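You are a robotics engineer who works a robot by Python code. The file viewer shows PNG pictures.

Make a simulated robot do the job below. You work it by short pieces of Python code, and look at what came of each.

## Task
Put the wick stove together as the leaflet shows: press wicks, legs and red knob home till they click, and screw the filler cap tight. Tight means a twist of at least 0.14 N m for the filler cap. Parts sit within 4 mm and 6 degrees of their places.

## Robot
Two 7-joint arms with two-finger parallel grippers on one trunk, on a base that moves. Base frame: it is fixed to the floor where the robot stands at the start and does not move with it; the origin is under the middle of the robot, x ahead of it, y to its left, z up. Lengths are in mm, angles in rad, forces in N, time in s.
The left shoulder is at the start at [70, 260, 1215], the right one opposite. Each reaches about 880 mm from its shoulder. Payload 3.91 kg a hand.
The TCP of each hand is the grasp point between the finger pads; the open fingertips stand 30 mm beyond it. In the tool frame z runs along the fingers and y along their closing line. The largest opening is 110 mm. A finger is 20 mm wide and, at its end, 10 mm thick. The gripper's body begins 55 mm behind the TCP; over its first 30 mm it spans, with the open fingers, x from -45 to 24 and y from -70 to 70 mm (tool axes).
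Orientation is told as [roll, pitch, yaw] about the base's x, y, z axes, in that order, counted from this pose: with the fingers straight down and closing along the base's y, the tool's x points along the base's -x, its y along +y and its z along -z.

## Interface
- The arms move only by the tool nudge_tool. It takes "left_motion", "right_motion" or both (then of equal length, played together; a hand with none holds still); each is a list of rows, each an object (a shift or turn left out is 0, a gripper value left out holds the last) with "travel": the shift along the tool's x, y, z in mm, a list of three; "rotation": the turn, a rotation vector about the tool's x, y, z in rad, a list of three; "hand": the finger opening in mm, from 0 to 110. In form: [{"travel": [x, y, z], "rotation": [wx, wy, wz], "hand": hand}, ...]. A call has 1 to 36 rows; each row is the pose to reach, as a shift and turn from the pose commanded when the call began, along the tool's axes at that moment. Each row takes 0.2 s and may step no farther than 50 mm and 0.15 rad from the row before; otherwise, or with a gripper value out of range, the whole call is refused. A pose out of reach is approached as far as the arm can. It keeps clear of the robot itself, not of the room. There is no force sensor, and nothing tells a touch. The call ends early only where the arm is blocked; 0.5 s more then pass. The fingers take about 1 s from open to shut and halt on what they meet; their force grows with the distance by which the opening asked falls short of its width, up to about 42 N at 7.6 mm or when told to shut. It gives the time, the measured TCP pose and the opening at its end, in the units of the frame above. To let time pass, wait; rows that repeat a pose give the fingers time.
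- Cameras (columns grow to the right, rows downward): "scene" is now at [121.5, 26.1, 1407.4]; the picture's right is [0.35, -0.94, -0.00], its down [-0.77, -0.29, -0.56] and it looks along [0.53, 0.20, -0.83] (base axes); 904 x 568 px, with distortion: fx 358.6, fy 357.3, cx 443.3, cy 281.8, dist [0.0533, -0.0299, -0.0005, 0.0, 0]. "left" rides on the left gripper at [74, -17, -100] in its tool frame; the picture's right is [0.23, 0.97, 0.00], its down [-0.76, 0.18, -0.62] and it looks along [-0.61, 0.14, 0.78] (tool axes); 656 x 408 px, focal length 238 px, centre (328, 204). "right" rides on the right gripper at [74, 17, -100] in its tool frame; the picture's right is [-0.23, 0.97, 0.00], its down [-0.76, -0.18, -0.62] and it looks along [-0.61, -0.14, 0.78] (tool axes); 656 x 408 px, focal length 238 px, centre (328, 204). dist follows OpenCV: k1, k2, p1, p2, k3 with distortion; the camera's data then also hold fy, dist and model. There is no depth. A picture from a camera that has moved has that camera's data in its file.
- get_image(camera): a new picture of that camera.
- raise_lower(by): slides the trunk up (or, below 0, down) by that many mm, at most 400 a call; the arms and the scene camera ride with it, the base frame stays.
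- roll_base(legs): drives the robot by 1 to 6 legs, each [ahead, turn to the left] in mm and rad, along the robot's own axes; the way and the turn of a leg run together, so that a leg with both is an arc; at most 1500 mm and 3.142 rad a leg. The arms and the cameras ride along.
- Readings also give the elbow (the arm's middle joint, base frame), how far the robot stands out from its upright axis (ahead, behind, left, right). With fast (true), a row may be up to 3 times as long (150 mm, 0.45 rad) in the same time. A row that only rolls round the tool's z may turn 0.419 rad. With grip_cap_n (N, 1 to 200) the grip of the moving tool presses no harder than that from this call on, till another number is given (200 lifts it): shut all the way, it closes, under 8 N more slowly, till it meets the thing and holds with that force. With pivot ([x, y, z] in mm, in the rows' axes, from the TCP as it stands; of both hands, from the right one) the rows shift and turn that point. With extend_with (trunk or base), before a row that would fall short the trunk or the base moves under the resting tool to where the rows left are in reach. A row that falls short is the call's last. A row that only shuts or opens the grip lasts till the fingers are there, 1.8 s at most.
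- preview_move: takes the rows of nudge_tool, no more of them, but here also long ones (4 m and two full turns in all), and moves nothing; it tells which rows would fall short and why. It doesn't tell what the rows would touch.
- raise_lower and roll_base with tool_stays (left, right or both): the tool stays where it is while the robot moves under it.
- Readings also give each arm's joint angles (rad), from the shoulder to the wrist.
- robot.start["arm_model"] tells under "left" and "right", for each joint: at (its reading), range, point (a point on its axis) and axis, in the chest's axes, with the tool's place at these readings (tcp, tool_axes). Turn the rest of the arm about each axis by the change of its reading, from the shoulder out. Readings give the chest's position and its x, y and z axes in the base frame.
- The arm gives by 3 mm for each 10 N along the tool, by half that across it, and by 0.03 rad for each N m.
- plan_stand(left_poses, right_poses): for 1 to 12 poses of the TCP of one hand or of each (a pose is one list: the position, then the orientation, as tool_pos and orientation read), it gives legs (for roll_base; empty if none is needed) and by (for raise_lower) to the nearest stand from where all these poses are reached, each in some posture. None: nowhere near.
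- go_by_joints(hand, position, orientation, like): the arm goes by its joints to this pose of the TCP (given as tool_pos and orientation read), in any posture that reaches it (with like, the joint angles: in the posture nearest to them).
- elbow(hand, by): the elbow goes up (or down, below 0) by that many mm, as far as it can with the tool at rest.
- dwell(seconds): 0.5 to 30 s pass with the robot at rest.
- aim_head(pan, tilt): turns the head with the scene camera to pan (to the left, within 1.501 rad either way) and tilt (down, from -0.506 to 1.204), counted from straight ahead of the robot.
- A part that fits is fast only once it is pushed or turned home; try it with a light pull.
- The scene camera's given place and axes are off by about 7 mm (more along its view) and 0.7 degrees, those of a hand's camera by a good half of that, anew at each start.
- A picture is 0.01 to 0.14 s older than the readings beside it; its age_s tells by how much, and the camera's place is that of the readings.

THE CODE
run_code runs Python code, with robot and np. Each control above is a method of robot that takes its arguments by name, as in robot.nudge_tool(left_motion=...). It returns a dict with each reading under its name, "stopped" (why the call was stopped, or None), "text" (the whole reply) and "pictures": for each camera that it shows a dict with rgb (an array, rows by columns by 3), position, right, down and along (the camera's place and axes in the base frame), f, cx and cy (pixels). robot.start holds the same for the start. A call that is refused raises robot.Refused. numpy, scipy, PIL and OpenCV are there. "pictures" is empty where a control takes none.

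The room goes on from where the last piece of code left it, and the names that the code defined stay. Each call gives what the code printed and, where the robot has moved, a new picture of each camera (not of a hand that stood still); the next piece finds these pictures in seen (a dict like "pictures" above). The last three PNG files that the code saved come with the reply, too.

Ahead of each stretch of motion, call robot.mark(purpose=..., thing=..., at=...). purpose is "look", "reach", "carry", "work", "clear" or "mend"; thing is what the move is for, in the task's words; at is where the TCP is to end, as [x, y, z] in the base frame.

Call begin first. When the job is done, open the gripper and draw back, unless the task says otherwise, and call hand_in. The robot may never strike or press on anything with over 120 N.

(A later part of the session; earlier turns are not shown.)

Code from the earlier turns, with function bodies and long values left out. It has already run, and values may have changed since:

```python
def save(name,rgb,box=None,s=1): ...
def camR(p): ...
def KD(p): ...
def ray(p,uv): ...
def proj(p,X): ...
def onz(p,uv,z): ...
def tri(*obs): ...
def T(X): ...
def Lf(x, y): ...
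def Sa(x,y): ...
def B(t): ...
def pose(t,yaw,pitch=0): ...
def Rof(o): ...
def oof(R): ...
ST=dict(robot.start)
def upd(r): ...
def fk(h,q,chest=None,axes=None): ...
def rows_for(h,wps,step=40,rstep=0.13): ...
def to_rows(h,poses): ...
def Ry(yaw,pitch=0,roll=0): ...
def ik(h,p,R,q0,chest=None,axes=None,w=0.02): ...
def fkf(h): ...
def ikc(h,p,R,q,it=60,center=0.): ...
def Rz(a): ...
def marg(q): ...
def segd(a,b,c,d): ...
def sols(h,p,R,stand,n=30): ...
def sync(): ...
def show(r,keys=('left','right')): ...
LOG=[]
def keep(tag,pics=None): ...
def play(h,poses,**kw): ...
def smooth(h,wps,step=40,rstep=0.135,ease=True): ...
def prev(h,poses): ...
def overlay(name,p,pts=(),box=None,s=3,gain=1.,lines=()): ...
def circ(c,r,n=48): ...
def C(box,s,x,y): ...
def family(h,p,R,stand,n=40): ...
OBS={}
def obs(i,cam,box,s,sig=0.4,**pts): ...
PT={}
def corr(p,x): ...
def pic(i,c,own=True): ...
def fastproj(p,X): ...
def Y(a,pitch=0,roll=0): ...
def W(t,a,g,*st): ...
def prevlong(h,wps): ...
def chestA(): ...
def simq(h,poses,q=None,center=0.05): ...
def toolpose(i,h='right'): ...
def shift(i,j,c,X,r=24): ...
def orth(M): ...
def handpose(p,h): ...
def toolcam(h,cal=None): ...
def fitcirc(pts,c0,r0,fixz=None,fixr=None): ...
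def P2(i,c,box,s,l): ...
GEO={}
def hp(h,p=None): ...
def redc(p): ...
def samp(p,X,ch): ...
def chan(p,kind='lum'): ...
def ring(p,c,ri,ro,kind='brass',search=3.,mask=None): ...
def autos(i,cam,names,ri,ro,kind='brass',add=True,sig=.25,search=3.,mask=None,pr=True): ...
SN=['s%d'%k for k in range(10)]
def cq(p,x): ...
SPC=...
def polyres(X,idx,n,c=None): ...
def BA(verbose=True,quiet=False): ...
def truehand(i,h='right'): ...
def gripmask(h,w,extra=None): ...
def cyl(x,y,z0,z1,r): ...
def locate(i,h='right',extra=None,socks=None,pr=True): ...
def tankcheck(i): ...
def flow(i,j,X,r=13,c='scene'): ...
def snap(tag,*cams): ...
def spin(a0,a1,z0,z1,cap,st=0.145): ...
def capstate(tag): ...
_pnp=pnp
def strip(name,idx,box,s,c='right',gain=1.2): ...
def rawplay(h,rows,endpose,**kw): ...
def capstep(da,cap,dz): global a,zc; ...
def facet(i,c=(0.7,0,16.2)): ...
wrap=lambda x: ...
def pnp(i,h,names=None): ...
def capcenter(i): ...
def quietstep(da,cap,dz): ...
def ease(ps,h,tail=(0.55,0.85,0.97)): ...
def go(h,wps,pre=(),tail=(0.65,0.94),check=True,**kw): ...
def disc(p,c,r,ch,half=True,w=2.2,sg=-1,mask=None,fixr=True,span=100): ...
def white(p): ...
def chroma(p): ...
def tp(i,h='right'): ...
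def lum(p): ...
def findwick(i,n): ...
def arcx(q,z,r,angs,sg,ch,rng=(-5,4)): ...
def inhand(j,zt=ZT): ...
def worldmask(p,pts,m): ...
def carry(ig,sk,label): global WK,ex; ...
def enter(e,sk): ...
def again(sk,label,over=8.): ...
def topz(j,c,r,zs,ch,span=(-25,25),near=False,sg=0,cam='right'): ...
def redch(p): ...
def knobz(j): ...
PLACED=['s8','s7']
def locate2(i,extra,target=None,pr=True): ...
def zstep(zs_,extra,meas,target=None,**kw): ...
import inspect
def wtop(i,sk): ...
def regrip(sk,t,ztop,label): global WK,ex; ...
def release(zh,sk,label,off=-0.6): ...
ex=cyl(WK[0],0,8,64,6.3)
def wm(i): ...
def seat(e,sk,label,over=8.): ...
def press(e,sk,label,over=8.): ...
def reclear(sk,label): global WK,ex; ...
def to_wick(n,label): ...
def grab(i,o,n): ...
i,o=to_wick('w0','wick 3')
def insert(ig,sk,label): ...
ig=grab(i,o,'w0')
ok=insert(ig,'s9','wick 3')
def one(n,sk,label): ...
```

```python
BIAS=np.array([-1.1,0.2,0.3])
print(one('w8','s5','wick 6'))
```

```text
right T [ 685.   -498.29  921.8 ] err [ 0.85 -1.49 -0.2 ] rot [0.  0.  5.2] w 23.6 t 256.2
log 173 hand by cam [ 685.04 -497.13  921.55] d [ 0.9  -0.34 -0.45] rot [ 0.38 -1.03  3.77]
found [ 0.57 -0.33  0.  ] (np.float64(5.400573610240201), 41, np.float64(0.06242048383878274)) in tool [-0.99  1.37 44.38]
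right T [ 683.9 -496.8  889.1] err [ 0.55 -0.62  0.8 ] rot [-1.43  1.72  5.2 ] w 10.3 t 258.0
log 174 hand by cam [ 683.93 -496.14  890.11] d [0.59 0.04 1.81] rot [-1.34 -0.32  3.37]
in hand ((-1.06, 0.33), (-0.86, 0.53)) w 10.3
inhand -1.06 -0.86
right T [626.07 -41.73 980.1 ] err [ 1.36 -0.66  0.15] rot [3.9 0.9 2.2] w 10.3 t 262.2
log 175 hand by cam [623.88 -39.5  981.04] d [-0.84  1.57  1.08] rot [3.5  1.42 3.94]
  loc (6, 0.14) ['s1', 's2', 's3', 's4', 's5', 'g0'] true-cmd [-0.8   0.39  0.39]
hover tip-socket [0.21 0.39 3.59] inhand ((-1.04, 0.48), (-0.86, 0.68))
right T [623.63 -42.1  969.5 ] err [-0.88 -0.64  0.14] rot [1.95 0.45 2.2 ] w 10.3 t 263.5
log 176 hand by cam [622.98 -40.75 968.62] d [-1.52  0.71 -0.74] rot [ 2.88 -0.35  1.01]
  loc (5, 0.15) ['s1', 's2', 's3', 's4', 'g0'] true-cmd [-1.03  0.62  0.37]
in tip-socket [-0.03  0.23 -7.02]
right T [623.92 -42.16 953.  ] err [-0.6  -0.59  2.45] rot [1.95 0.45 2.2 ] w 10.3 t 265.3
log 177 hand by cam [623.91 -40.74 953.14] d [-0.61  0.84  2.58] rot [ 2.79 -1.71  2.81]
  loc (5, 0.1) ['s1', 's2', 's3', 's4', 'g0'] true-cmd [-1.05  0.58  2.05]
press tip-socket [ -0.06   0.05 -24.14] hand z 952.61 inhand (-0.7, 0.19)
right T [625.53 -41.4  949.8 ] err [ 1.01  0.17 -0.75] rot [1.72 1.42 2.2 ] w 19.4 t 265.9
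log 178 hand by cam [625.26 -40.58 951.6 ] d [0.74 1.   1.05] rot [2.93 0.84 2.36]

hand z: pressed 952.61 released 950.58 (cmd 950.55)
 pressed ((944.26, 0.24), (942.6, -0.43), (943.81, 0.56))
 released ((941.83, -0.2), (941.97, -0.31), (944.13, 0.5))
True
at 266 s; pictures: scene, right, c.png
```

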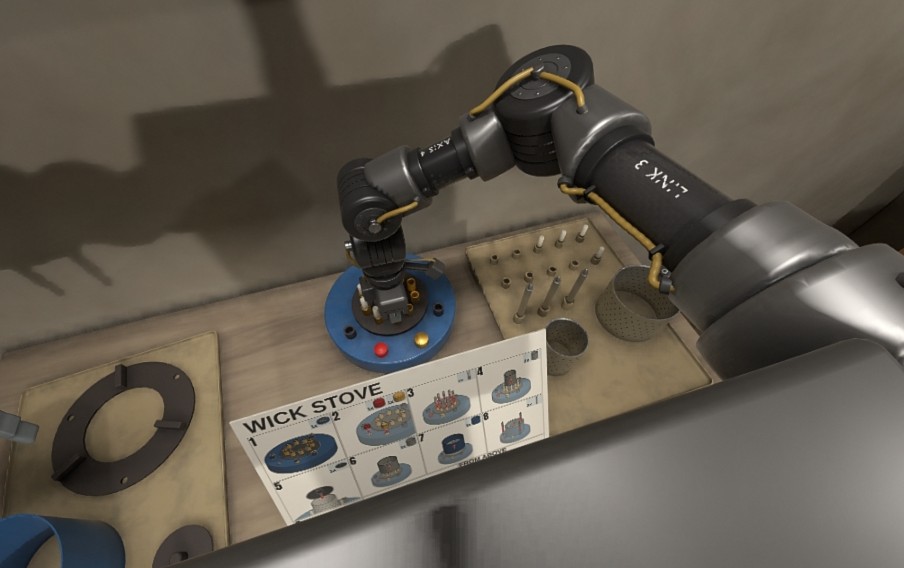

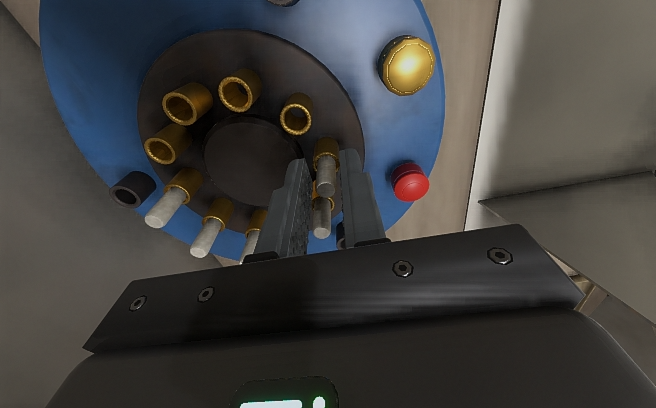

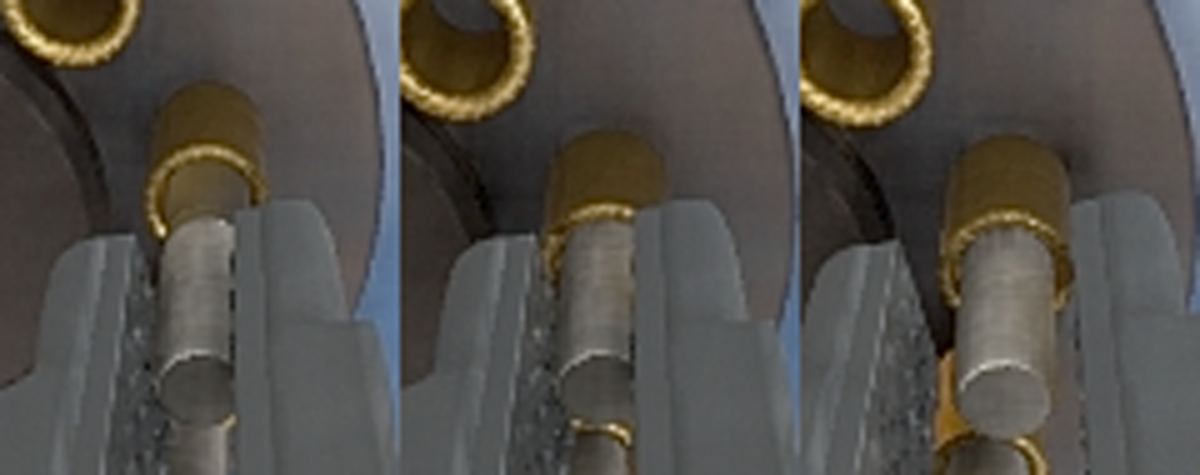

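```python
print(one('w2','s1','wick 7'))
```

```text
right T [ 758.38 -435.37  924.1 ] err [ 0.35 -0.03  2.1 ] rot [ 4.35 -1.05  2.2 ] w 23.4 t 269.2
log 179 hand by cam [ 756.97 -434.35  924.21] d [-1.06  0.99  2.21] rot [ 3.95 -0.81  3.57]
found [-0.67  1.12  0.  ] (np.float64(5.400886302460188), 41, np.float64(0.0493803708953382)) in tool [-0.95  0.64 47.05]
right T [ 757.67 -433.57  888.3 ] err [0.   1.09 0.  ] rot [3.9 0.9 2.2] w 10.1 t 270.8
log 180 hand by cam [ 757.33 -434.55  890.2 ] d [-0.34  0.11  1.9 ] rot [ 4.03 -0.11  5.39]
in hand ((-0.19, 0.33), (0.09, 0.43)) w 10.1
inhand -0.19 0.09
right T [721.8  -72.16 980.7 ] err [-0.17 -0.3   0.83] rot [3.9 0.9 2.2] w 10.1 t 274.5
log 181 hand by cam [721.25 -72.42 981.46] d [-0.71 -0.57  1.6 ] rot [ 3.21 -1.41  2.79]
  loc (6, 0.15) ['s1', 's2', 's3', 's4', 'g0', 'g2'] true-cmd [-1.65  0.43  0.83]
hover tip-socket [-0.51  0.5   4.03] inhand ((-0.3, 0.21), (0.05, 0.71))
right T [722.47 -71.9  968.3 ] err [-0.01  0.45 -0.54] rot [3.9 0.9 2.2] w 10.1 t 275.9
log 182 hand by cam [722.07 -71.06 968.77] d [-0.41  1.29 -0.07] rot [ 3.55 -0.3   4.05]
  loc (4, 0.07) ['s2', 's3', 's4', 'g0'] true-cmd [-1.11  0.31 -0.04]
in tip-socket [ 0.49 -0.2  -7.86]
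right T [722.96 -72.42 952.4 ] err [ 0.73 -0.17  1.93] rot [ 2.4 -1.5  2.2] w 10.1 t 277.6
log 183 hand by cam [721.84 -70.76 952.42] d [-0.39  1.49  1.96] rot [ 2.64 -1.67  3.28]
  loc (4, 0.15) ['s2', 's3', 's4', 'g0'] true-cmd [-1.31  0.41  2.33]
press tip-socket [  0.15  -0.03 -23.87] hand z 952.79 inhand (0.0, 0.25)
right T [723.08 -71.94 949.  ] err [ 0.85  0.32 -1.47] rot [ 2.4 -1.5  2.2] w 19.5 t 278.2
log 184 hand by cam [722.22 -71.45 950.48] d [-0.01  0.8   0.01] rot [ 0.89 -0.7   3.6 ]

hand z: pressed 952.79 released 950.49 (cmd 950.47)
 pressed ((944.86, 0.31), (943.19, -0.49), (944.2, 0.75))
 released ((942.17, -0.26), (942.53, -0.44), (944.17, 0.46))
True
at 278 s; pictures: scene, right, c.png
```

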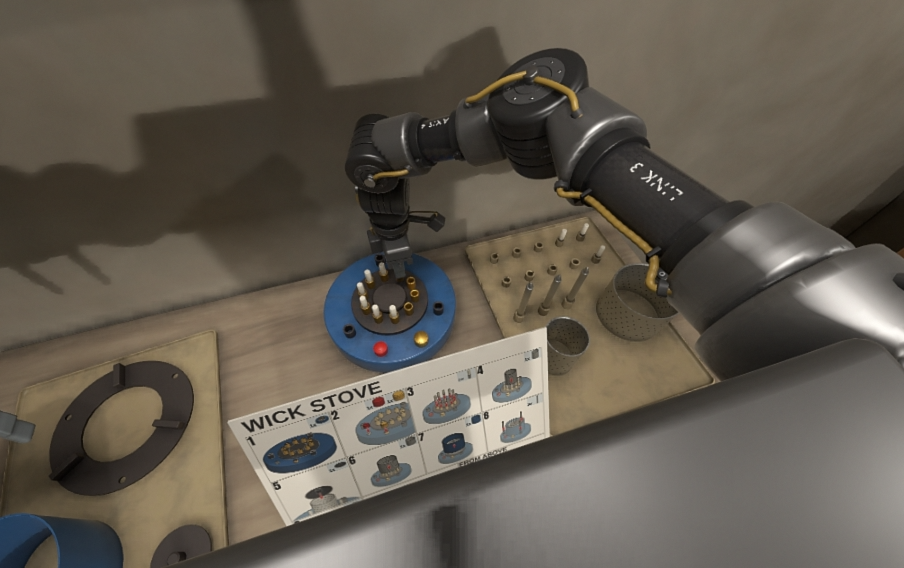

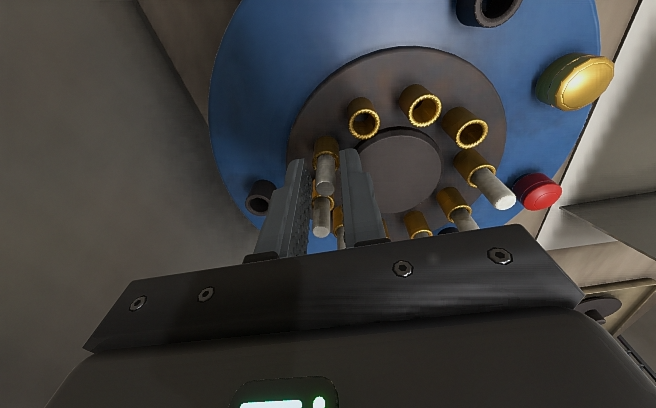

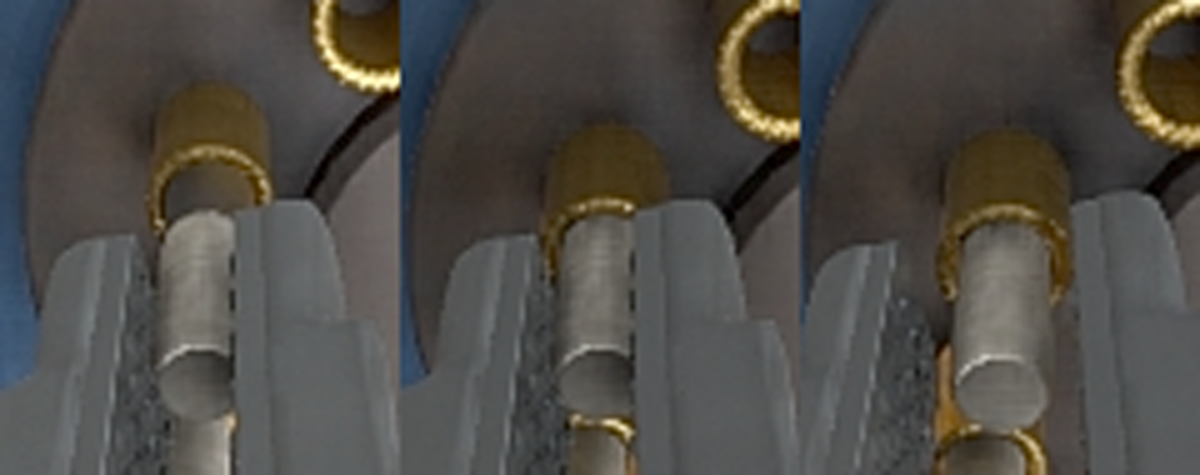

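```python
for j in (175,178,181,182,184):
    p=pic(j,'right');m0=gripmask('right',LOG[j]['st']['right_grip_width'],ex)
    u=fastproj(p,PT['g1'][None])[0]
    out=[]
    for kind in('r',):
        try:o=ring(p,PT['g1'],7.1,10.1,kind,1.0,m0)
        except Exception as ee:o=None
        out.append(None if o is None else (T(o[0]-PT['g1']).round(2),o[1:]))
    print(j,'g1',u.round(0),out)
    for n in PLACED:
        X=PT[n]+[0,0,27.3];u=fastproj(p,X[None])[0]
        if not(8<u[0]<648 and 8<u[1]<300) or m0[int(u[1]),int(u[0])]: continue
        try:o=disc(p,X,5.4,lum(p),mask=m0,w=1.5)
        except Exception: o=None
        if o is not None: print('   ',n,u.round(0),T(o[0]-X).round(2),o[2],round(o[3],2))
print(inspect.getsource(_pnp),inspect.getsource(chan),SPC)
overlay('a.png',pic(181,'right'),lines=[circ(PT['g1'],7.1),circ(PT['g1'],10.1)],box=(150,0,656,260),s=2.5,gain=1.5)
```

```text
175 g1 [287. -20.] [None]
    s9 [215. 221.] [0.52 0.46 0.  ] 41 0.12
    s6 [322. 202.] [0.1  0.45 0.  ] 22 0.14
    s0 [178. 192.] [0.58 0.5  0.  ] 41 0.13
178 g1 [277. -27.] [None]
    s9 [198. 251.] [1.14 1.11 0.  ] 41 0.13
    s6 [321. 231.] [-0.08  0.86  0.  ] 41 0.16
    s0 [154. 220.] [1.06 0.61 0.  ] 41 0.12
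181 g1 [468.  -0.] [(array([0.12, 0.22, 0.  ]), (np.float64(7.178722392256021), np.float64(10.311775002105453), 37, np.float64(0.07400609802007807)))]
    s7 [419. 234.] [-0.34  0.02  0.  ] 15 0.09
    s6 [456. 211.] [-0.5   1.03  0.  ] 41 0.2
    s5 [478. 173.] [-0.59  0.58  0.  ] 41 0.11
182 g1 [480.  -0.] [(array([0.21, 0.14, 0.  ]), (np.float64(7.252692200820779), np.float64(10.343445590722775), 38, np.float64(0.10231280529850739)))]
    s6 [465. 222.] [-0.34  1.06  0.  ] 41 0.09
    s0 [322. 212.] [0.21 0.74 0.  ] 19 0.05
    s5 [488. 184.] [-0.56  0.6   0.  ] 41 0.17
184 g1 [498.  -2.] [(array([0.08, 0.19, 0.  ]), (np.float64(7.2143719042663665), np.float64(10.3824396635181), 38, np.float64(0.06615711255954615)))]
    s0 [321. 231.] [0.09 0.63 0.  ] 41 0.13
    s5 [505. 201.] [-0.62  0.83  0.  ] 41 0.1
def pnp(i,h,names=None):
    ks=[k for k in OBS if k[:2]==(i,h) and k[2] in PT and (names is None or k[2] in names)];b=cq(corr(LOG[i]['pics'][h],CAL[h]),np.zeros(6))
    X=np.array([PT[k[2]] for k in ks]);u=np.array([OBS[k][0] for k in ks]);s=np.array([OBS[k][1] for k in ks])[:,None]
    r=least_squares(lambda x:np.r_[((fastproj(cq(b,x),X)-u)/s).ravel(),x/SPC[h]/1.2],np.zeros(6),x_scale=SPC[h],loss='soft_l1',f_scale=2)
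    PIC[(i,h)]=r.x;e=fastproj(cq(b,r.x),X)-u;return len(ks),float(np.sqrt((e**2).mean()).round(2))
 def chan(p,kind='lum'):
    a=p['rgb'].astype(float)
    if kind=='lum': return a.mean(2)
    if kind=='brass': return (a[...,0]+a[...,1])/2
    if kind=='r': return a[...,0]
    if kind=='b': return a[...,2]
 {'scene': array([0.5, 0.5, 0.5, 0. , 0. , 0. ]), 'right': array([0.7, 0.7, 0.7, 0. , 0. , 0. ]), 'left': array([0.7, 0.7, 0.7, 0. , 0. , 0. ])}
at 278 s; pictures: a.png
```

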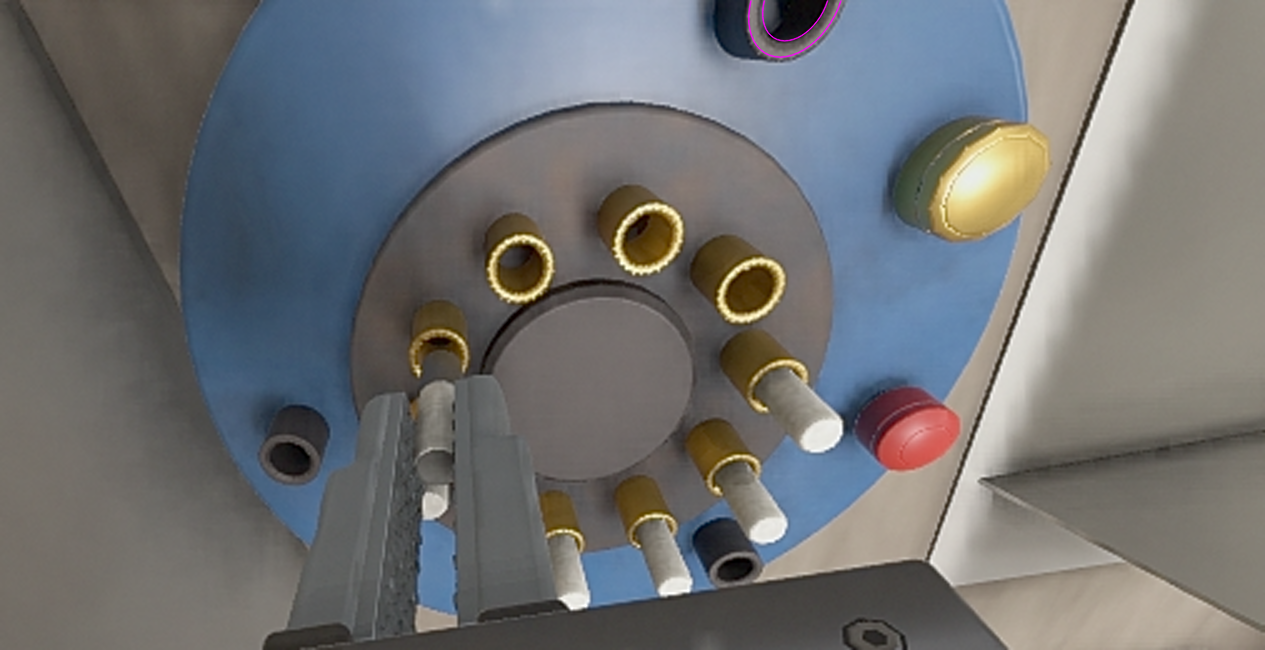

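```python
def _l2(i,extra,target=None,pr=True):
    h='right';m0=gripmask(h,LOG[i]['st'][h+'_grip_width'],extra)
    for search in(3.0,0.8):
        m=m0.copy();p=pic(i,h)
        for n in PLACED: worldmask(p,cyl(*PT[n][:2],PT[n][2]+1,PT[n][2]+27.5,6.3),m)
        for k in [k for k in OBS if k[:2]==(i,h)]: del OBS[k]
        for n in SN+['g0','g1','g2']:
            u=fastproj(p,PT[n][None])[0]
            if n in PLACED or not(-5<u[0]<660 and -5<u[1]<300): continue
            if n==target and search>1: continue
            try: o=ring(p,PT[n],*((6.35,8.55,'brass') if n[0]=='s' else (7.15,10.2,'r')),search if n!=target else 0,m)
            except ValueError: o=None
            if o is not None and o[3]>=(30 if n==target else 48 if n[0]=='s' else 36) and o[4]<.2: OBS[(i,h,n)]=(fastproj(p,o[0][None])[0],(.25 if n[0]=='s' else .35))
        for n in PLACED:
            X=PT[n]+[0,0,28.1];PT['t'+n]=X;u=fastproj(p,X[None])[0]
            if not(8<u[0]<648 and 8<u[1]<300) or m0[int(u[1]),int(u[0])]: continue
            try: o=disc(p,X,5.4,lum(p),mask=m0,w=2.2 if search>1 else 1.2)
            except ValueError: o=None
            if o is not None and o[2]>=36 and o[3]<.15: OBS[(i,h,'t'+n)]=(fastproj(p,o[0][None])[0],.7)
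        res=pnp(i,h)
PLACED_T=True
for j in(181,184):
    t0_=truehand(j)[0];t1_=locate2(j,ex,None)[0];print(T(t1_-t0_))
print(one('w9','s4','wick 8'))
```

```text
loc (7, 0.2) ['s2', 's3', 's4', 'g0', 'g1', 'g2', 'ts5'] true-cmd [-1.86  0.78 30.47]
[ 0.05 -0.06  0.25]
  loc (6, 0.11) ['s2', 's3', 's4', 'g1', 'ts0', 'ts5'] true-cmd [-1.13  0.51  0.27]
[ 0.07 -0.12  0.25]
right T [ 683.17 -557.37  921.  ] err [-1.59 -0.56 -1.  ] rot [ 2.4 -1.5  4.2] w 23.1 t 282.0
log 185 hand by cam [ 682.41 -557.25  922.58] d [-2.34 -0.44  0.58] rot [ 3.43 -1.42  5.28]
found [-0.38  0.63  0.  ] (np.float64(5.398676737853864), 41, np.float64(0.0676101101561386)) in tool [-1.92 -0.91 45.43]
right T [ 683.93 -554.47  887.9 ] err [-1.4  1.1 -0.4] rot [2.92 0.68 6.2 ] w 10.4 t 283.7
log 186 hand by cam [ 683.62 -554.94  889.88] d [-1.71  0.63  1.58] rot [ 4.6  -2.06  6.3 ]
in hand ((-0.61, 0.25), (-0.08, 0.65)) w 10.4
inhand -0.61 -0.08
right T [635.66 -72.45 981.4 ] err [ 0.72 -0.5   1.46] rot [2.7  1.65 4.21] w 10.4 t 288.0
log 187 hand by cam [634.24 -72.98 981.32] d [-0.71 -1.04  1.38] rot [3.07 0.45 5.71]
  loc (7, 0.11) ['s2', 's3', 's4', 'g0', 'g1', 'ts0', 'ts1'] true-cmd [-1.29 -0.02  1.24]
hover tip-socket [-0.22  0.03  4.44] inhand ((-2.95, 0.07), (-0.09, 0.72))
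right T [635.04 -72.92 969.4 ] err [-0.13 -0.95  0.9 ] rot [ 1.2  -0.75  4.2 ] w 10.4 t 289.4
log 188 hand by cam [634.2  -71.61 969.51] d [-0.97  0.36  1.01] rot [4.22 0.08 5.09]
  loc (6, 0.13) ['s2', 's3', 'g0', 'g1', 'ts0', 'ts1'] true-cmd [-1.35 -0.21  0.92]
in tip-socket [-0.01 -0.18 -7.31]
right T [634.95 -71.05 951.9 ] err [-0.22  0.83  1.36] rot [ 1.2  -0.75  4.2 ] w 10.4 t 291.2
log 189 hand by cam [633.85 -72.41 951.79] d [-1.31 -0.53  1.25] rot [2.62 0.1  4.95]
  loc (6, 0.11) ['s2', 's3', 'g0', 'g1', 'ts0', 'ts1'] true-cmd [-1.48 -0.    2.07]
press tip-socket [ -0.1    0.07 -24.13] hand z 952.61 inhand (2.03, 0.07)
right T [634.57 -71.38 951.3 ] err [-0.6   0.51  0.76] rot [ 1.2  -0.75  4.2 ] w 19.3 t 292.1
log 190 hand by cam [634.63 -70.03 951.86] d [-0.54  1.85  1.32] rot [ 3.22 -1.43  5.16]

hand z: pressed 952.61 released 951.39 (cmd 950.54)
 pressed ((938.55, 0.01), (942.09, -0.23), (943.92, 0.71))
 released ((942.21, -0.04), (942.04, -0.52), (943.94, 0.52))
True
at 292 s; pictures: scene, right, c.png
```

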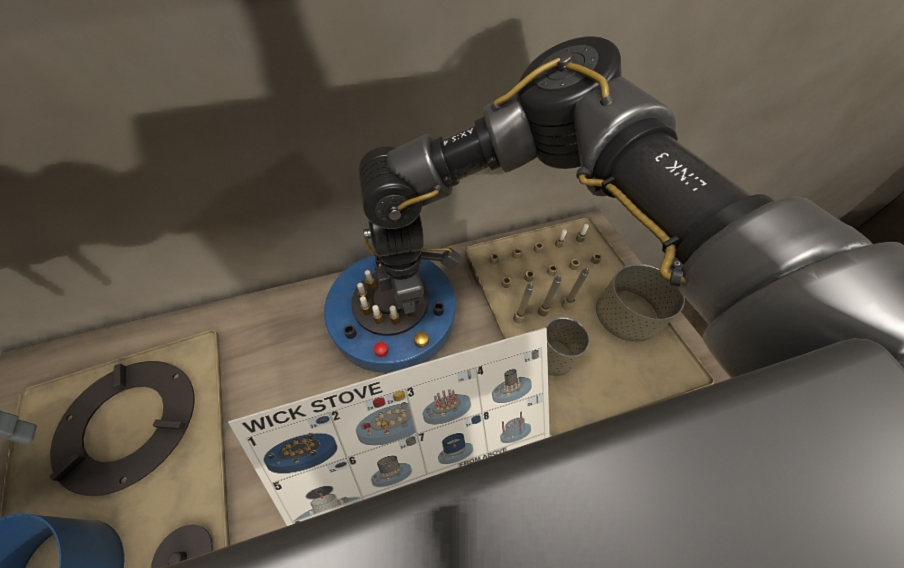

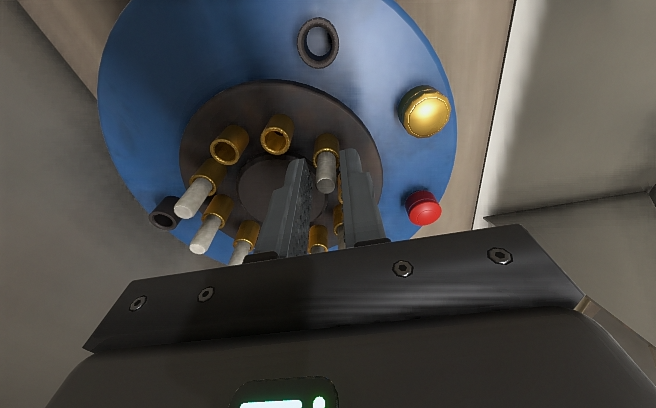

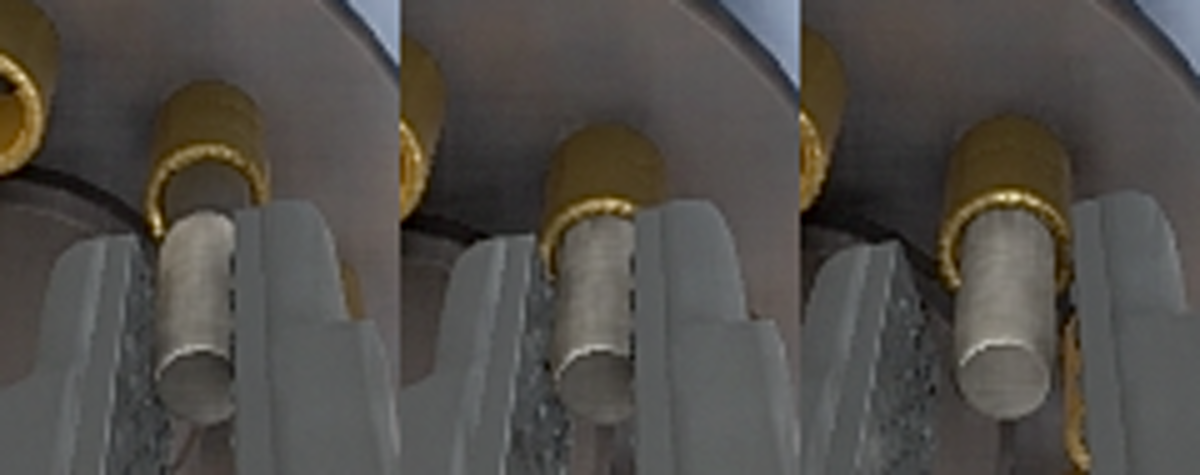

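```python
BIAS=np.array([-1.3,0.15,0.6])
print(one('w3','s2','wick 9'))
```

```text
right T [ 757.59 -495.31  922.6 ] err [-1.2   0.06  0.6 ] rot [ 3.15 -0.3   4.2 ] w 23.4 t 295.5
log 191 hand by cam [ 757.91 -495.8   921.77] d [-0.88 -0.43 -0.23] rot [ 1.91 -1.42  3.39]
found [ 0.08 -0.9   0.  ] (np.float64(5.400473114219758), 41, np.float64(0.07381849277306474)) in tool [-0.44  0.1  44.6 ]
right T [ 757.09 -495.71  888.  ] err [-1.68 -0.65 -0.3 ] rot [ 3.15 -0.3   4.2 ] w 10.3 t 297.1
log 192 hand by cam [ 759.42 -496.87  889.61] d [ 0.65 -1.82  1.31] rot [ 3.47 -3.16  3.69]
in hand ((-1.17, 0.19), (-0.76, 0.57)) w 10.3
inhand -1.17 -0.76
right T [695.86 -91.35 978.9 ] err [ 0.61  0.8  -0.67] rot [ 3.15 -0.3   4.2 ] w 10.3 t 301.0
log 193 hand by cam [694.06 -92.78 979.83] d [-1.19 -0.63  0.26] rot [ 3.72 -3.02  2.97]
  loc (6, 0.11) ['s2', 's3', 'g0', 'g1', 'ts5', 'ts4'] true-cmd [-0.72  0.37  0.3 ]
hover tip-socket [0.77 0.48 3.2 ] inhand ((2.01, 0.09), (-0.86, 0.63))
right T [694.54 -93.51 968.9 ] err [ 0.07 -0.88 -0.46] rot [ 3.15 -0.3   4.2 ] w 10.3 t 302.3
log 194 hand by cam [693.93 -92.83 970.25] d [-0.54 -0.19  0.89] rot [ 4.4  -1.34  4.72]
  loc (5, 0.13) ['s3', 'g0', 'g1', 'ts5', 'ts4'] true-cmd [-0.86  0.41  0.73]
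in tip-socket [-0.27  0.06 -6.57]
right T [695.53 -93.23 953.3 ] err [ 0.92 -0.56  2.83] rot [ 1.2  -0.75  4.2 ] w 10.3 t 304.0
log 195 hand by cam [692.8  -92.01 952.51] d [-1.81  0.66  2.04] rot [ 3.78 -1.53  3.63]
  loc (4, 0.11) ['s3', 'g0', 'g1', 'ts4'] true-cmd [-0.76  0.42  2.31]
press tip-socket [  0.04  -0.01 -23.89] hand z 952.77 inhand (1.88, 0.08)
right T [695.67 -92.64 950.6 ] err [1.05 0.02 0.13] rot [ 1.2  -0.75  4.2 ] w 19.3 t 305.0
log 196 hand by cam [694.72 -92.34 950.46] d [ 0.1   0.33 -0.01] rot [ 1.69 -2.02  4.39]

hand z: pressed 952.77 released 950.52 (cmd 950.47)
 pressed ((941.97, -0.03), (941.85, -0.24), (943.94, 0.59))
 released ((942.07, -0.03), (942.15, -0.43), (944.12, 0.38))
True
at 305 s; pictures: scene, right, c.png
```

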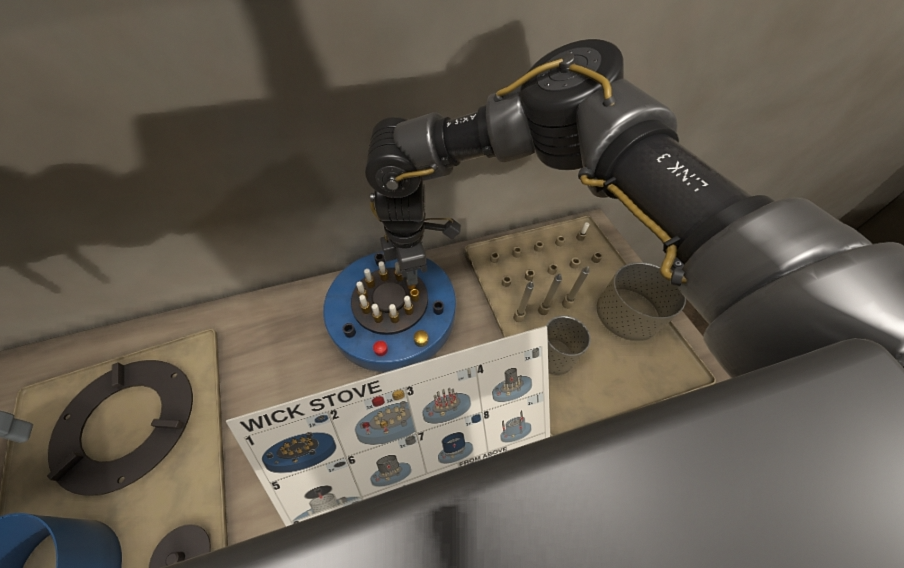

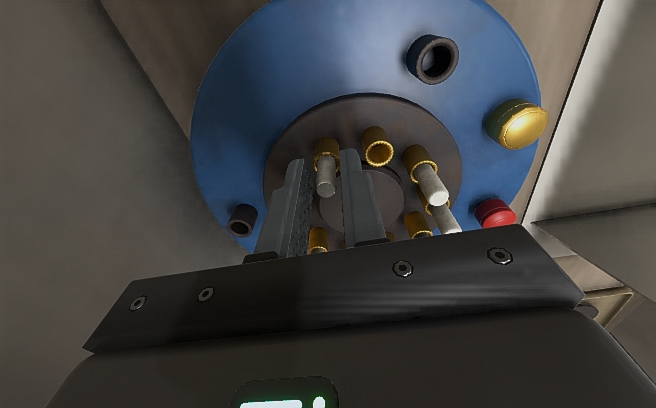

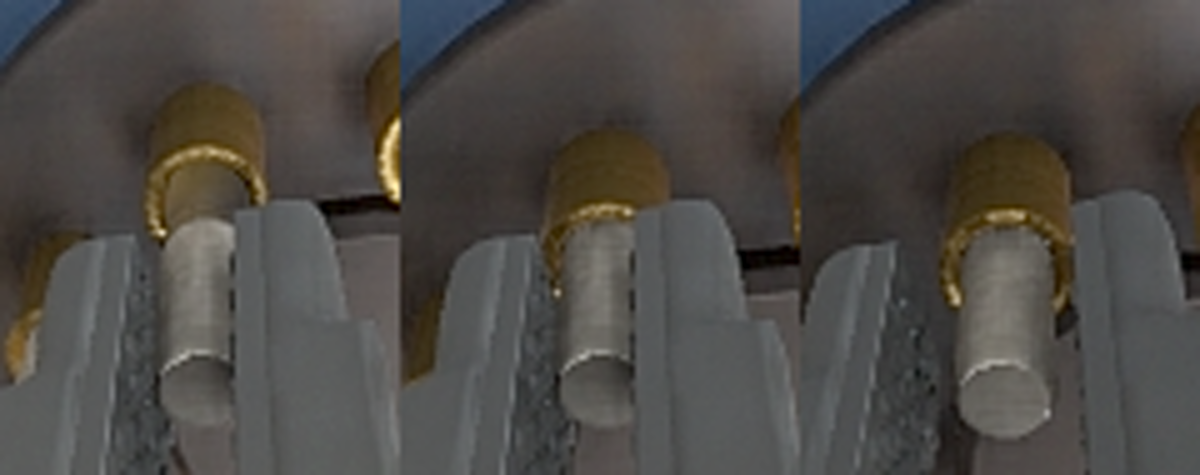

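```python
BIAS=np.array([-1.0,0.3,0.5])
print(one('w4','s3','wick 10'))
```

```text
right T [ 760.64 -555.92  921.1 ] err [ 1.33 -0.25 -0.9 ] rot [0.52 2.17 5.2 ] w 23.0 t 308.5
log 197 hand by cam [ 760.08 -555.38  922.87] d [0.76 0.29 0.87] rot [-1.19  2.57  4.3 ]
found [1.01 0.42 0.  ] (np.float64(5.400890016667847), 41, np.float64(0.06711946474931318)) in tool [-1.19  0.63 45.71]
right T [ 760.3  -554.71  889.3 ] err [1.44 0.27 1.  ] rot [-2.02 -4.57  4.21] w 10.1 t 310.5
log 198 hand by cam [ 759.35 -555.22  889.98] d [ 0.48 -0.24  1.68] rot [ 0.21 -4.02  6.41]
in hand ((-0.6, 0.3), (-0.45, 0.74)) w 10.1
inhand -0.6 -0.45
right T [661.31 -92.16 979.2 ] err [-0.41 -0.16 -0.55] rot [-0.97 -0.22 -1.8 ] w 10.1 t 314.5
log 199 hand by cam [661.4  -90.22 981.08] d [-0.32  1.78  1.33] rot [-1.16  2.09 -0.74]
  loc (4, 0.16) ['s3', 'g0', 'g1', 'ts1'] true-cmd [-0.39  0.74  1.1 ]
hover tip-socket [0.46 0.33 4.1 ] inhand ((2.17, 0.08), (-0.49, 0.56))
right T [661.07 -91.39 969.5 ] err [-0.18  0.94  0.85] rot [-2.62  2.48 -2.8 ] w 10.1 t 315.6
log 200 hand by cam [661.02 -92.13 969.27] d [-0.23  0.2   0.63] rot [-2.71  1.65  0.8 ]
  loc (3, 0.23) ['g0', 'g1', 'ts1'] true-cmd [-0.81  0.39  1.85]
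in tip-socket [-0.38 -0.36 -6.25]
right T [661.72 -92.16 952.7 ] err [ 0.27 -0.01  2.15] rot [-4.12  0.09 -2.8 ] w 10.1 t 317.3
log 201 hand by cam [660.19 -91.73 952.62] d [-1.26  0.41  2.08] rot [-1.08 -0.07 -1.34]
  loc (3, 0.1) ['g0', 'g1', 'ts1'] true-cmd [-0.92  0.42  2.56]
press tip-socket [ -0.15  -0.07 -23.64] hand z 953.10 inhand (2.06, 0.08)
right T [662.3  -90.96 951.1 ] err [0.86 1.19 0.55] rot [-3.9  -0.89 -0.8 ] w 19.2 t 318.4
log 202 hand by cam [661.53 -91.04 951.41] d [0.08 1.11 0.86] rot [-1.26  0.06  0.48]

hand z: pressed 953.10 released 951.73 (cmd 950.55)
 pressed ((941.47, -0.02), (941.76, -0.12), (944.24, 0.57))
 released ((942.23, -0.03), (942.1, -0.38), (944.33, 0.28))
True
at 318 s; pictures: scene, right, c.png
```

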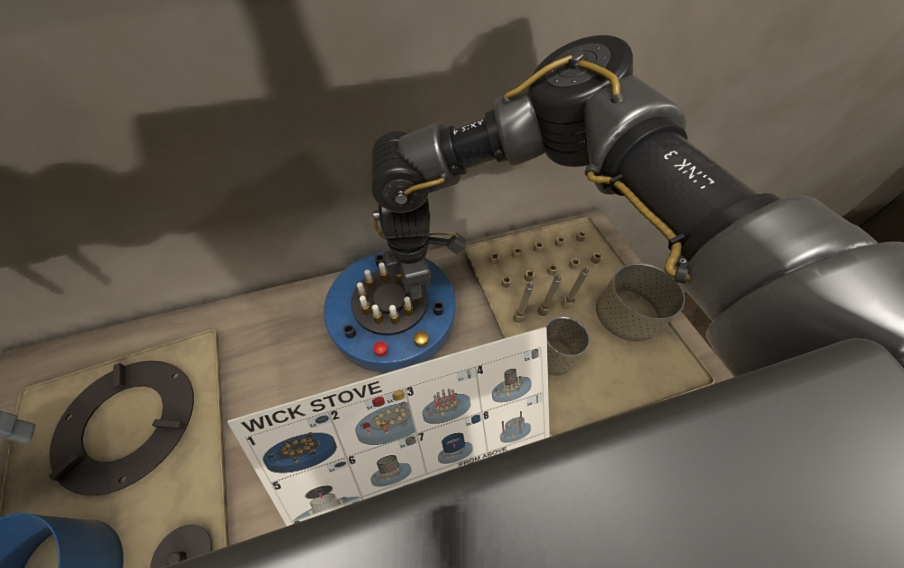

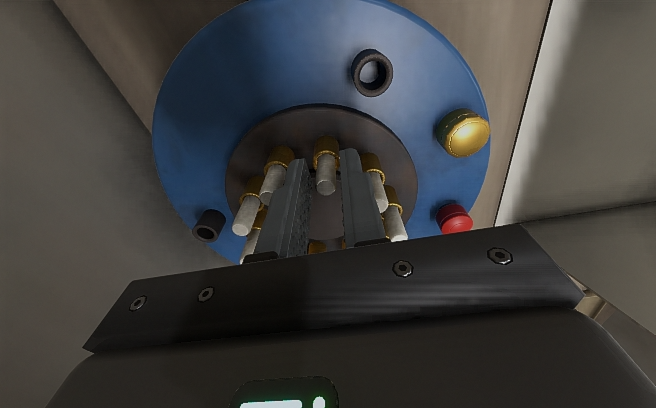

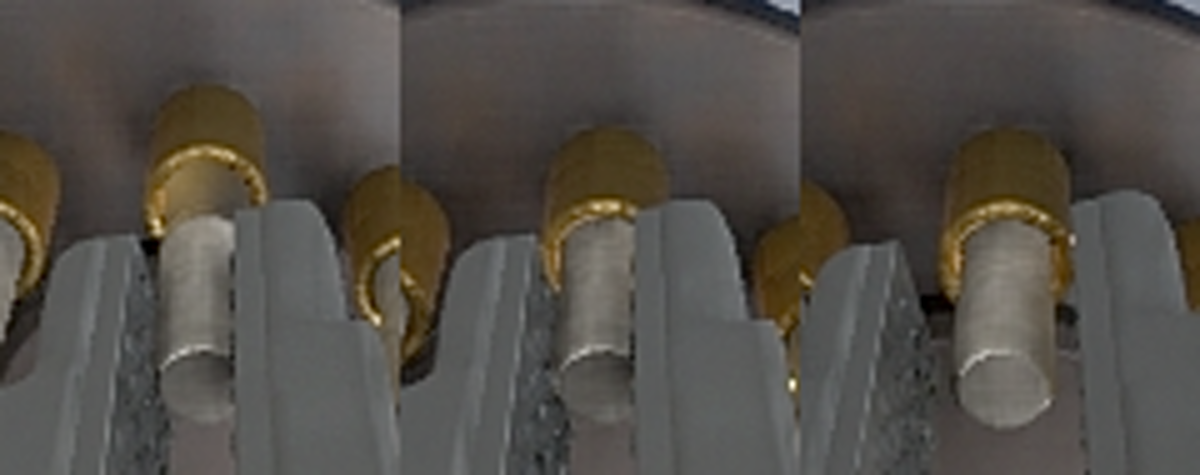

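```python
for j in range(0,55):
    L=LOG[j];print(j,L['tag'],list(L['pics']),'t',L['st'].get('clock'),[T(np.array(L['pics'][c]['position'])).round(0).tolist() for c in L['pics']])
print([k for k in PT])
print(GEO)
```

```text
0 start ['scene', 'right', 'left'] t 0.0 [[124.0, -2.0, 1407.0], [160.0, -567.0, 1192.0], [237.0, 48.0, 1292.0]]
1 raised ['scene', 'right', 'left'] t 2.2 [[125.0, -2.0, 1538.0], [159.0, -566.0, 1320.0], [236.0, 47.0, 1421.0]]
2 leftpark ['scene', 'right', 'left'] t 7.4 [[124.0, -2.0, 1538.0], [160.0, -566.0, 1322.0], [505.0, 351.0, 1229.0]]
3 stand ['scene', 'right', 'left'] t 10.9 [[266.0, -39.0, 1537.0], [425.0, -534.0, 1323.0], [556.0, 439.0, 1229.0]]
4 aboveknob ['scene', 'right', 'left'] t 14.4 [[265.0, -39.0, 1535.0], [372.0, -572.0, 1086.0], [556.0, 439.0, 1229.0]]
5 knob near ['right', 'scene'] t 15.7 [[412.0, -568.0, 1000.0], [265.0, -38.0, 1535.0]]
6 knob moved ['right', 'scene'] t 15.7 [[412.0, -568.0, 1000.0], [265.0, -38.0, 1535.0]]
7 knob grasp ['right', 'scene'] t 17.5 [[409.0, -530.0, 960.0], [265.0, -39.0, 1535.0]]
8 knob grasp2 ['right', 'scene'] t 17.5 [[409.0, -530.0, 960.0], [265.0, -39.0, 1535.0]]
9 knob held ['right', 'scene'] t 18.2 [[414.0, -526.0, 959.0], [266.0, -38.0, 1535.0]]
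10 knob over tank ['right', 'scene'] t 21.9 [[562.0, -119.0, 1085.0], [266.0, -37.0, 1538.0]]
11 knob over stem ['right', 'scene'] t 23.0 [[552.0, -75.0, 1066.0], [266.0, -39.0, 1538.0]]
12 knob hover ['right'] t 24.1 [[553.0, -78.0, 1032.0]]
13 knob press ['right'] t 25.8 [[552.0, -77.0, 1020.0]]
14 knob press2 ['right'] t 26.5 [[551.0, -78.0, 1018.0]]
15 knob pull ['right'] t 27.6 [[552.0, -77.0, 1024.0]]
16 knob clear ['right'] t 28.6 [[554.0, -79.0, 1047.0]]
17 knob press3 ['right'] t 30.4 [[553.0, -77.0, 1018.0]]
18 knob pull2 ['right'] t 31.2 [[553.0, -77.0, 1018.0]]
19 knob done ['right'] t 32.3 [[557.0, -83.0, 1066.0]]
20 cap near ['right', 'scene'] t 32.3 [[557.0, -83.0, 1066.0], [265.0, -38.0, 1535.0]]
21 cap near ['right', 'scene'] t 36.4 [[439.0, -417.0, 995.0], [265.0, -38.0, 1535.0]]
22 cap held ['right'] t 37.9 [[444.0, -416.0, 960.0]]
23 cap over neck ['right', 'scene'] t 42.8 [[510.0, -32.0, 1063.0], [266.0, -38.0, 1534.0]]
24 cap hover ['right'] t 44.0 [[498.0, -50.0, 1031.0]]
25 cap on ['right'] t 45.0 [[498.0, -48.0, 1019.0]]
26 cap turn1 ['right', 'scene'] t 48.0 [[613.0, -19.0, 1019.0], [265.0, -38.0, 1536.0]]
27 cap turn1b ['scene', 'right'] t 48.0 [[265.0, -38.0, 1536.0], [613.0, -19.0, 1019.0]]
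28 cap turn2 ['scene', 'right'] t 50.8 [[265.0, -38.0, 1536.0], [622.0, -133.0, 1018.0]]
29 seen ['scene', 'right', 'left'] t 50.8 [[265.0, -38.0, 1536.0], [622.0, -133.0, 1018.0], [558.0, 439.0, 1229.0]]
30 cap turn3 ['scene', 'right'] t 53.2 [[265.0, -38.0, 1536.0], [545.0, -155.0, 1017.0]]
31 cap turn4 ['scene', 'right'] t 54.6 [[265.0, -38.0, 1537.0], [511.0, -131.0, 1017.0]]
32 cap turn5 ['scene', 'right'] t 55.9 [[265.0, -39.0, 1537.0], [495.0, -105.0, 1017.0]]
33 cap turn6 ['scene', 'right'] t 57.1 [[265.0, -39.0, 1535.0], [491.0, -81.0, 1016.0]]
34 cap regrip ['scene', 'right'] t 61.3 [[266.0, -39.0, 1535.0], [632.0, -41.0, 1018.0]]
35 cap ['scene', 'right'] t 62.5 [[266.0, -38.0, 1535.0], [641.0, -66.0, 1017.0]]
36 cap ['scene', 'right'] t 63.6 [[266.0, -38.0, 1535.0], [641.0, -92.0, 1018.0]]
37 cap ['scene', 'right'] t 64.7 [[266.0, -39.0, 1535.0], [631.0, -116.0, 1018.0]]
38 cap ['scene', 'right'] t 65.8 [[266.0, -39.0, 1535.0], [616.0, -136.0, 1018.0]]
39 cap ['scene', 'right'] t 66.9 [[265.0, -38.0, 1536.0], [593.0, -149.0, 1017.0]]
40 cap ['scene', 'right'] t 68.0 [[266.0, -38.0, 1536.0], [568.0, -155.0, 1017.0]]
41 cap ['scene', 'right'] t 69.0 [[266.0, -38.0, 1535.0], [542.0, -150.0, 1017.0]]
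42 cap ['scene', 'right'] t 70.0 [[266.0, -38.0, 1535.0], [520.0, -137.0, 1015.0]]
43 cap ['scene', 'right'] t 71.0 [[266.0, -38.0, 1536.0], [505.0, -123.0, 1015.0]]
44 cap ['scene', 'right'] t 72.0 [[266.0, -38.0, 1536.0], [496.0, -101.0, 1017.0]]
45 cap ['scene', 'right'] t 73.0 [[266.0, -39.0, 1536.0], [493.0, -81.0, 1016.0]]
46 cap regrip2 ['scene', 'right'] t 76.7 [[266.0, -38.0, 1537.0], [634.0, -116.0, 1018.0]]
47 cap pull ['scene', 'right'] t 77.4 [[266.0, -39.0, 1536.0], [633.0, -116.0, 1018.0]]
48 cap ['scene', 'right'] t 78.4 [[265.0, -39.0, 1537.0], [618.0, -135.0, 1017.0]]
49 cap ['scene', 'right'] t 79.6 [[266.0, -39.0, 1536.0], [599.0, -148.0, 1017.0]]
50 cap ['scene', 'right'] t 80.6 [[266.0, -38.0, 1536.0], [575.0, -153.0, 1018.0]]
51 cap ['scene', 'right'] t 81.6 [[266.0, -39.0, 1536.0], [552.0, -152.0, 1017.0]]
52 cap ['scene', 'right'] t 82.8 [[266.0, -39.0, 1538.0], [528.0, -143.0, 1017.0]]
53 cap ['scene', 'right'] t 84.0 [[265.0, -39.0, 1538.0], [509.0, -126.0, 1017.0]]
54 cap ['scene', 'right'] t 85.1 [[266.0, -39.0, 1537.0], [497.0, -105.0, 1018.0]]
['cap', 'g0', 'g1', 'g2', 'knob', 'l0', 'l1', 'l2', 'leafTR', 'neck', 's0', 's1', 's2', 's3', 's4', 's5', 's6', 's7', 's8', 's9', 'stem', 'tblFR', 'trayNR', 'w0', 'w1', 'w2', 'w3', 'w4', 'w5', 'w6', 'w7', 'w8', 'w9', 'stemb', 'ts8', 'ts7', 'ts9', 'ts6', 'ts0', 'ts5', 'ts1', 'ts4', 'ts2', 'ts3']
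{'otop': (array([ 634.68, -414.85,  926.55]), np.float64(65.19002696921946)), 'obot': (array([ 634.57, -412.8 ,  827.23]), np.float64(65.60871848362457)), 'itop': (array([ 544.71, -225.57,  927.06]), np.float64(39.66815864191975)), 'ibot': (array([ 544.43, -227.33,  825.82]), np.float64(39.48100319874582))}
at 318 s; pictures: none, as the robot has not moved
```

```python
save('a.png',LOG[0]['pics']['scene']['rgb'],(330,280,760,568),3.5)
save('b.png',LOG[1]['pics']['scene']['rgb'],None,1.6)
save('c.png',LOG[4]['pics']['right']['rgb'],None,2)
```

```text
at 318 s; pictures: a.png, b.png, c.png
```

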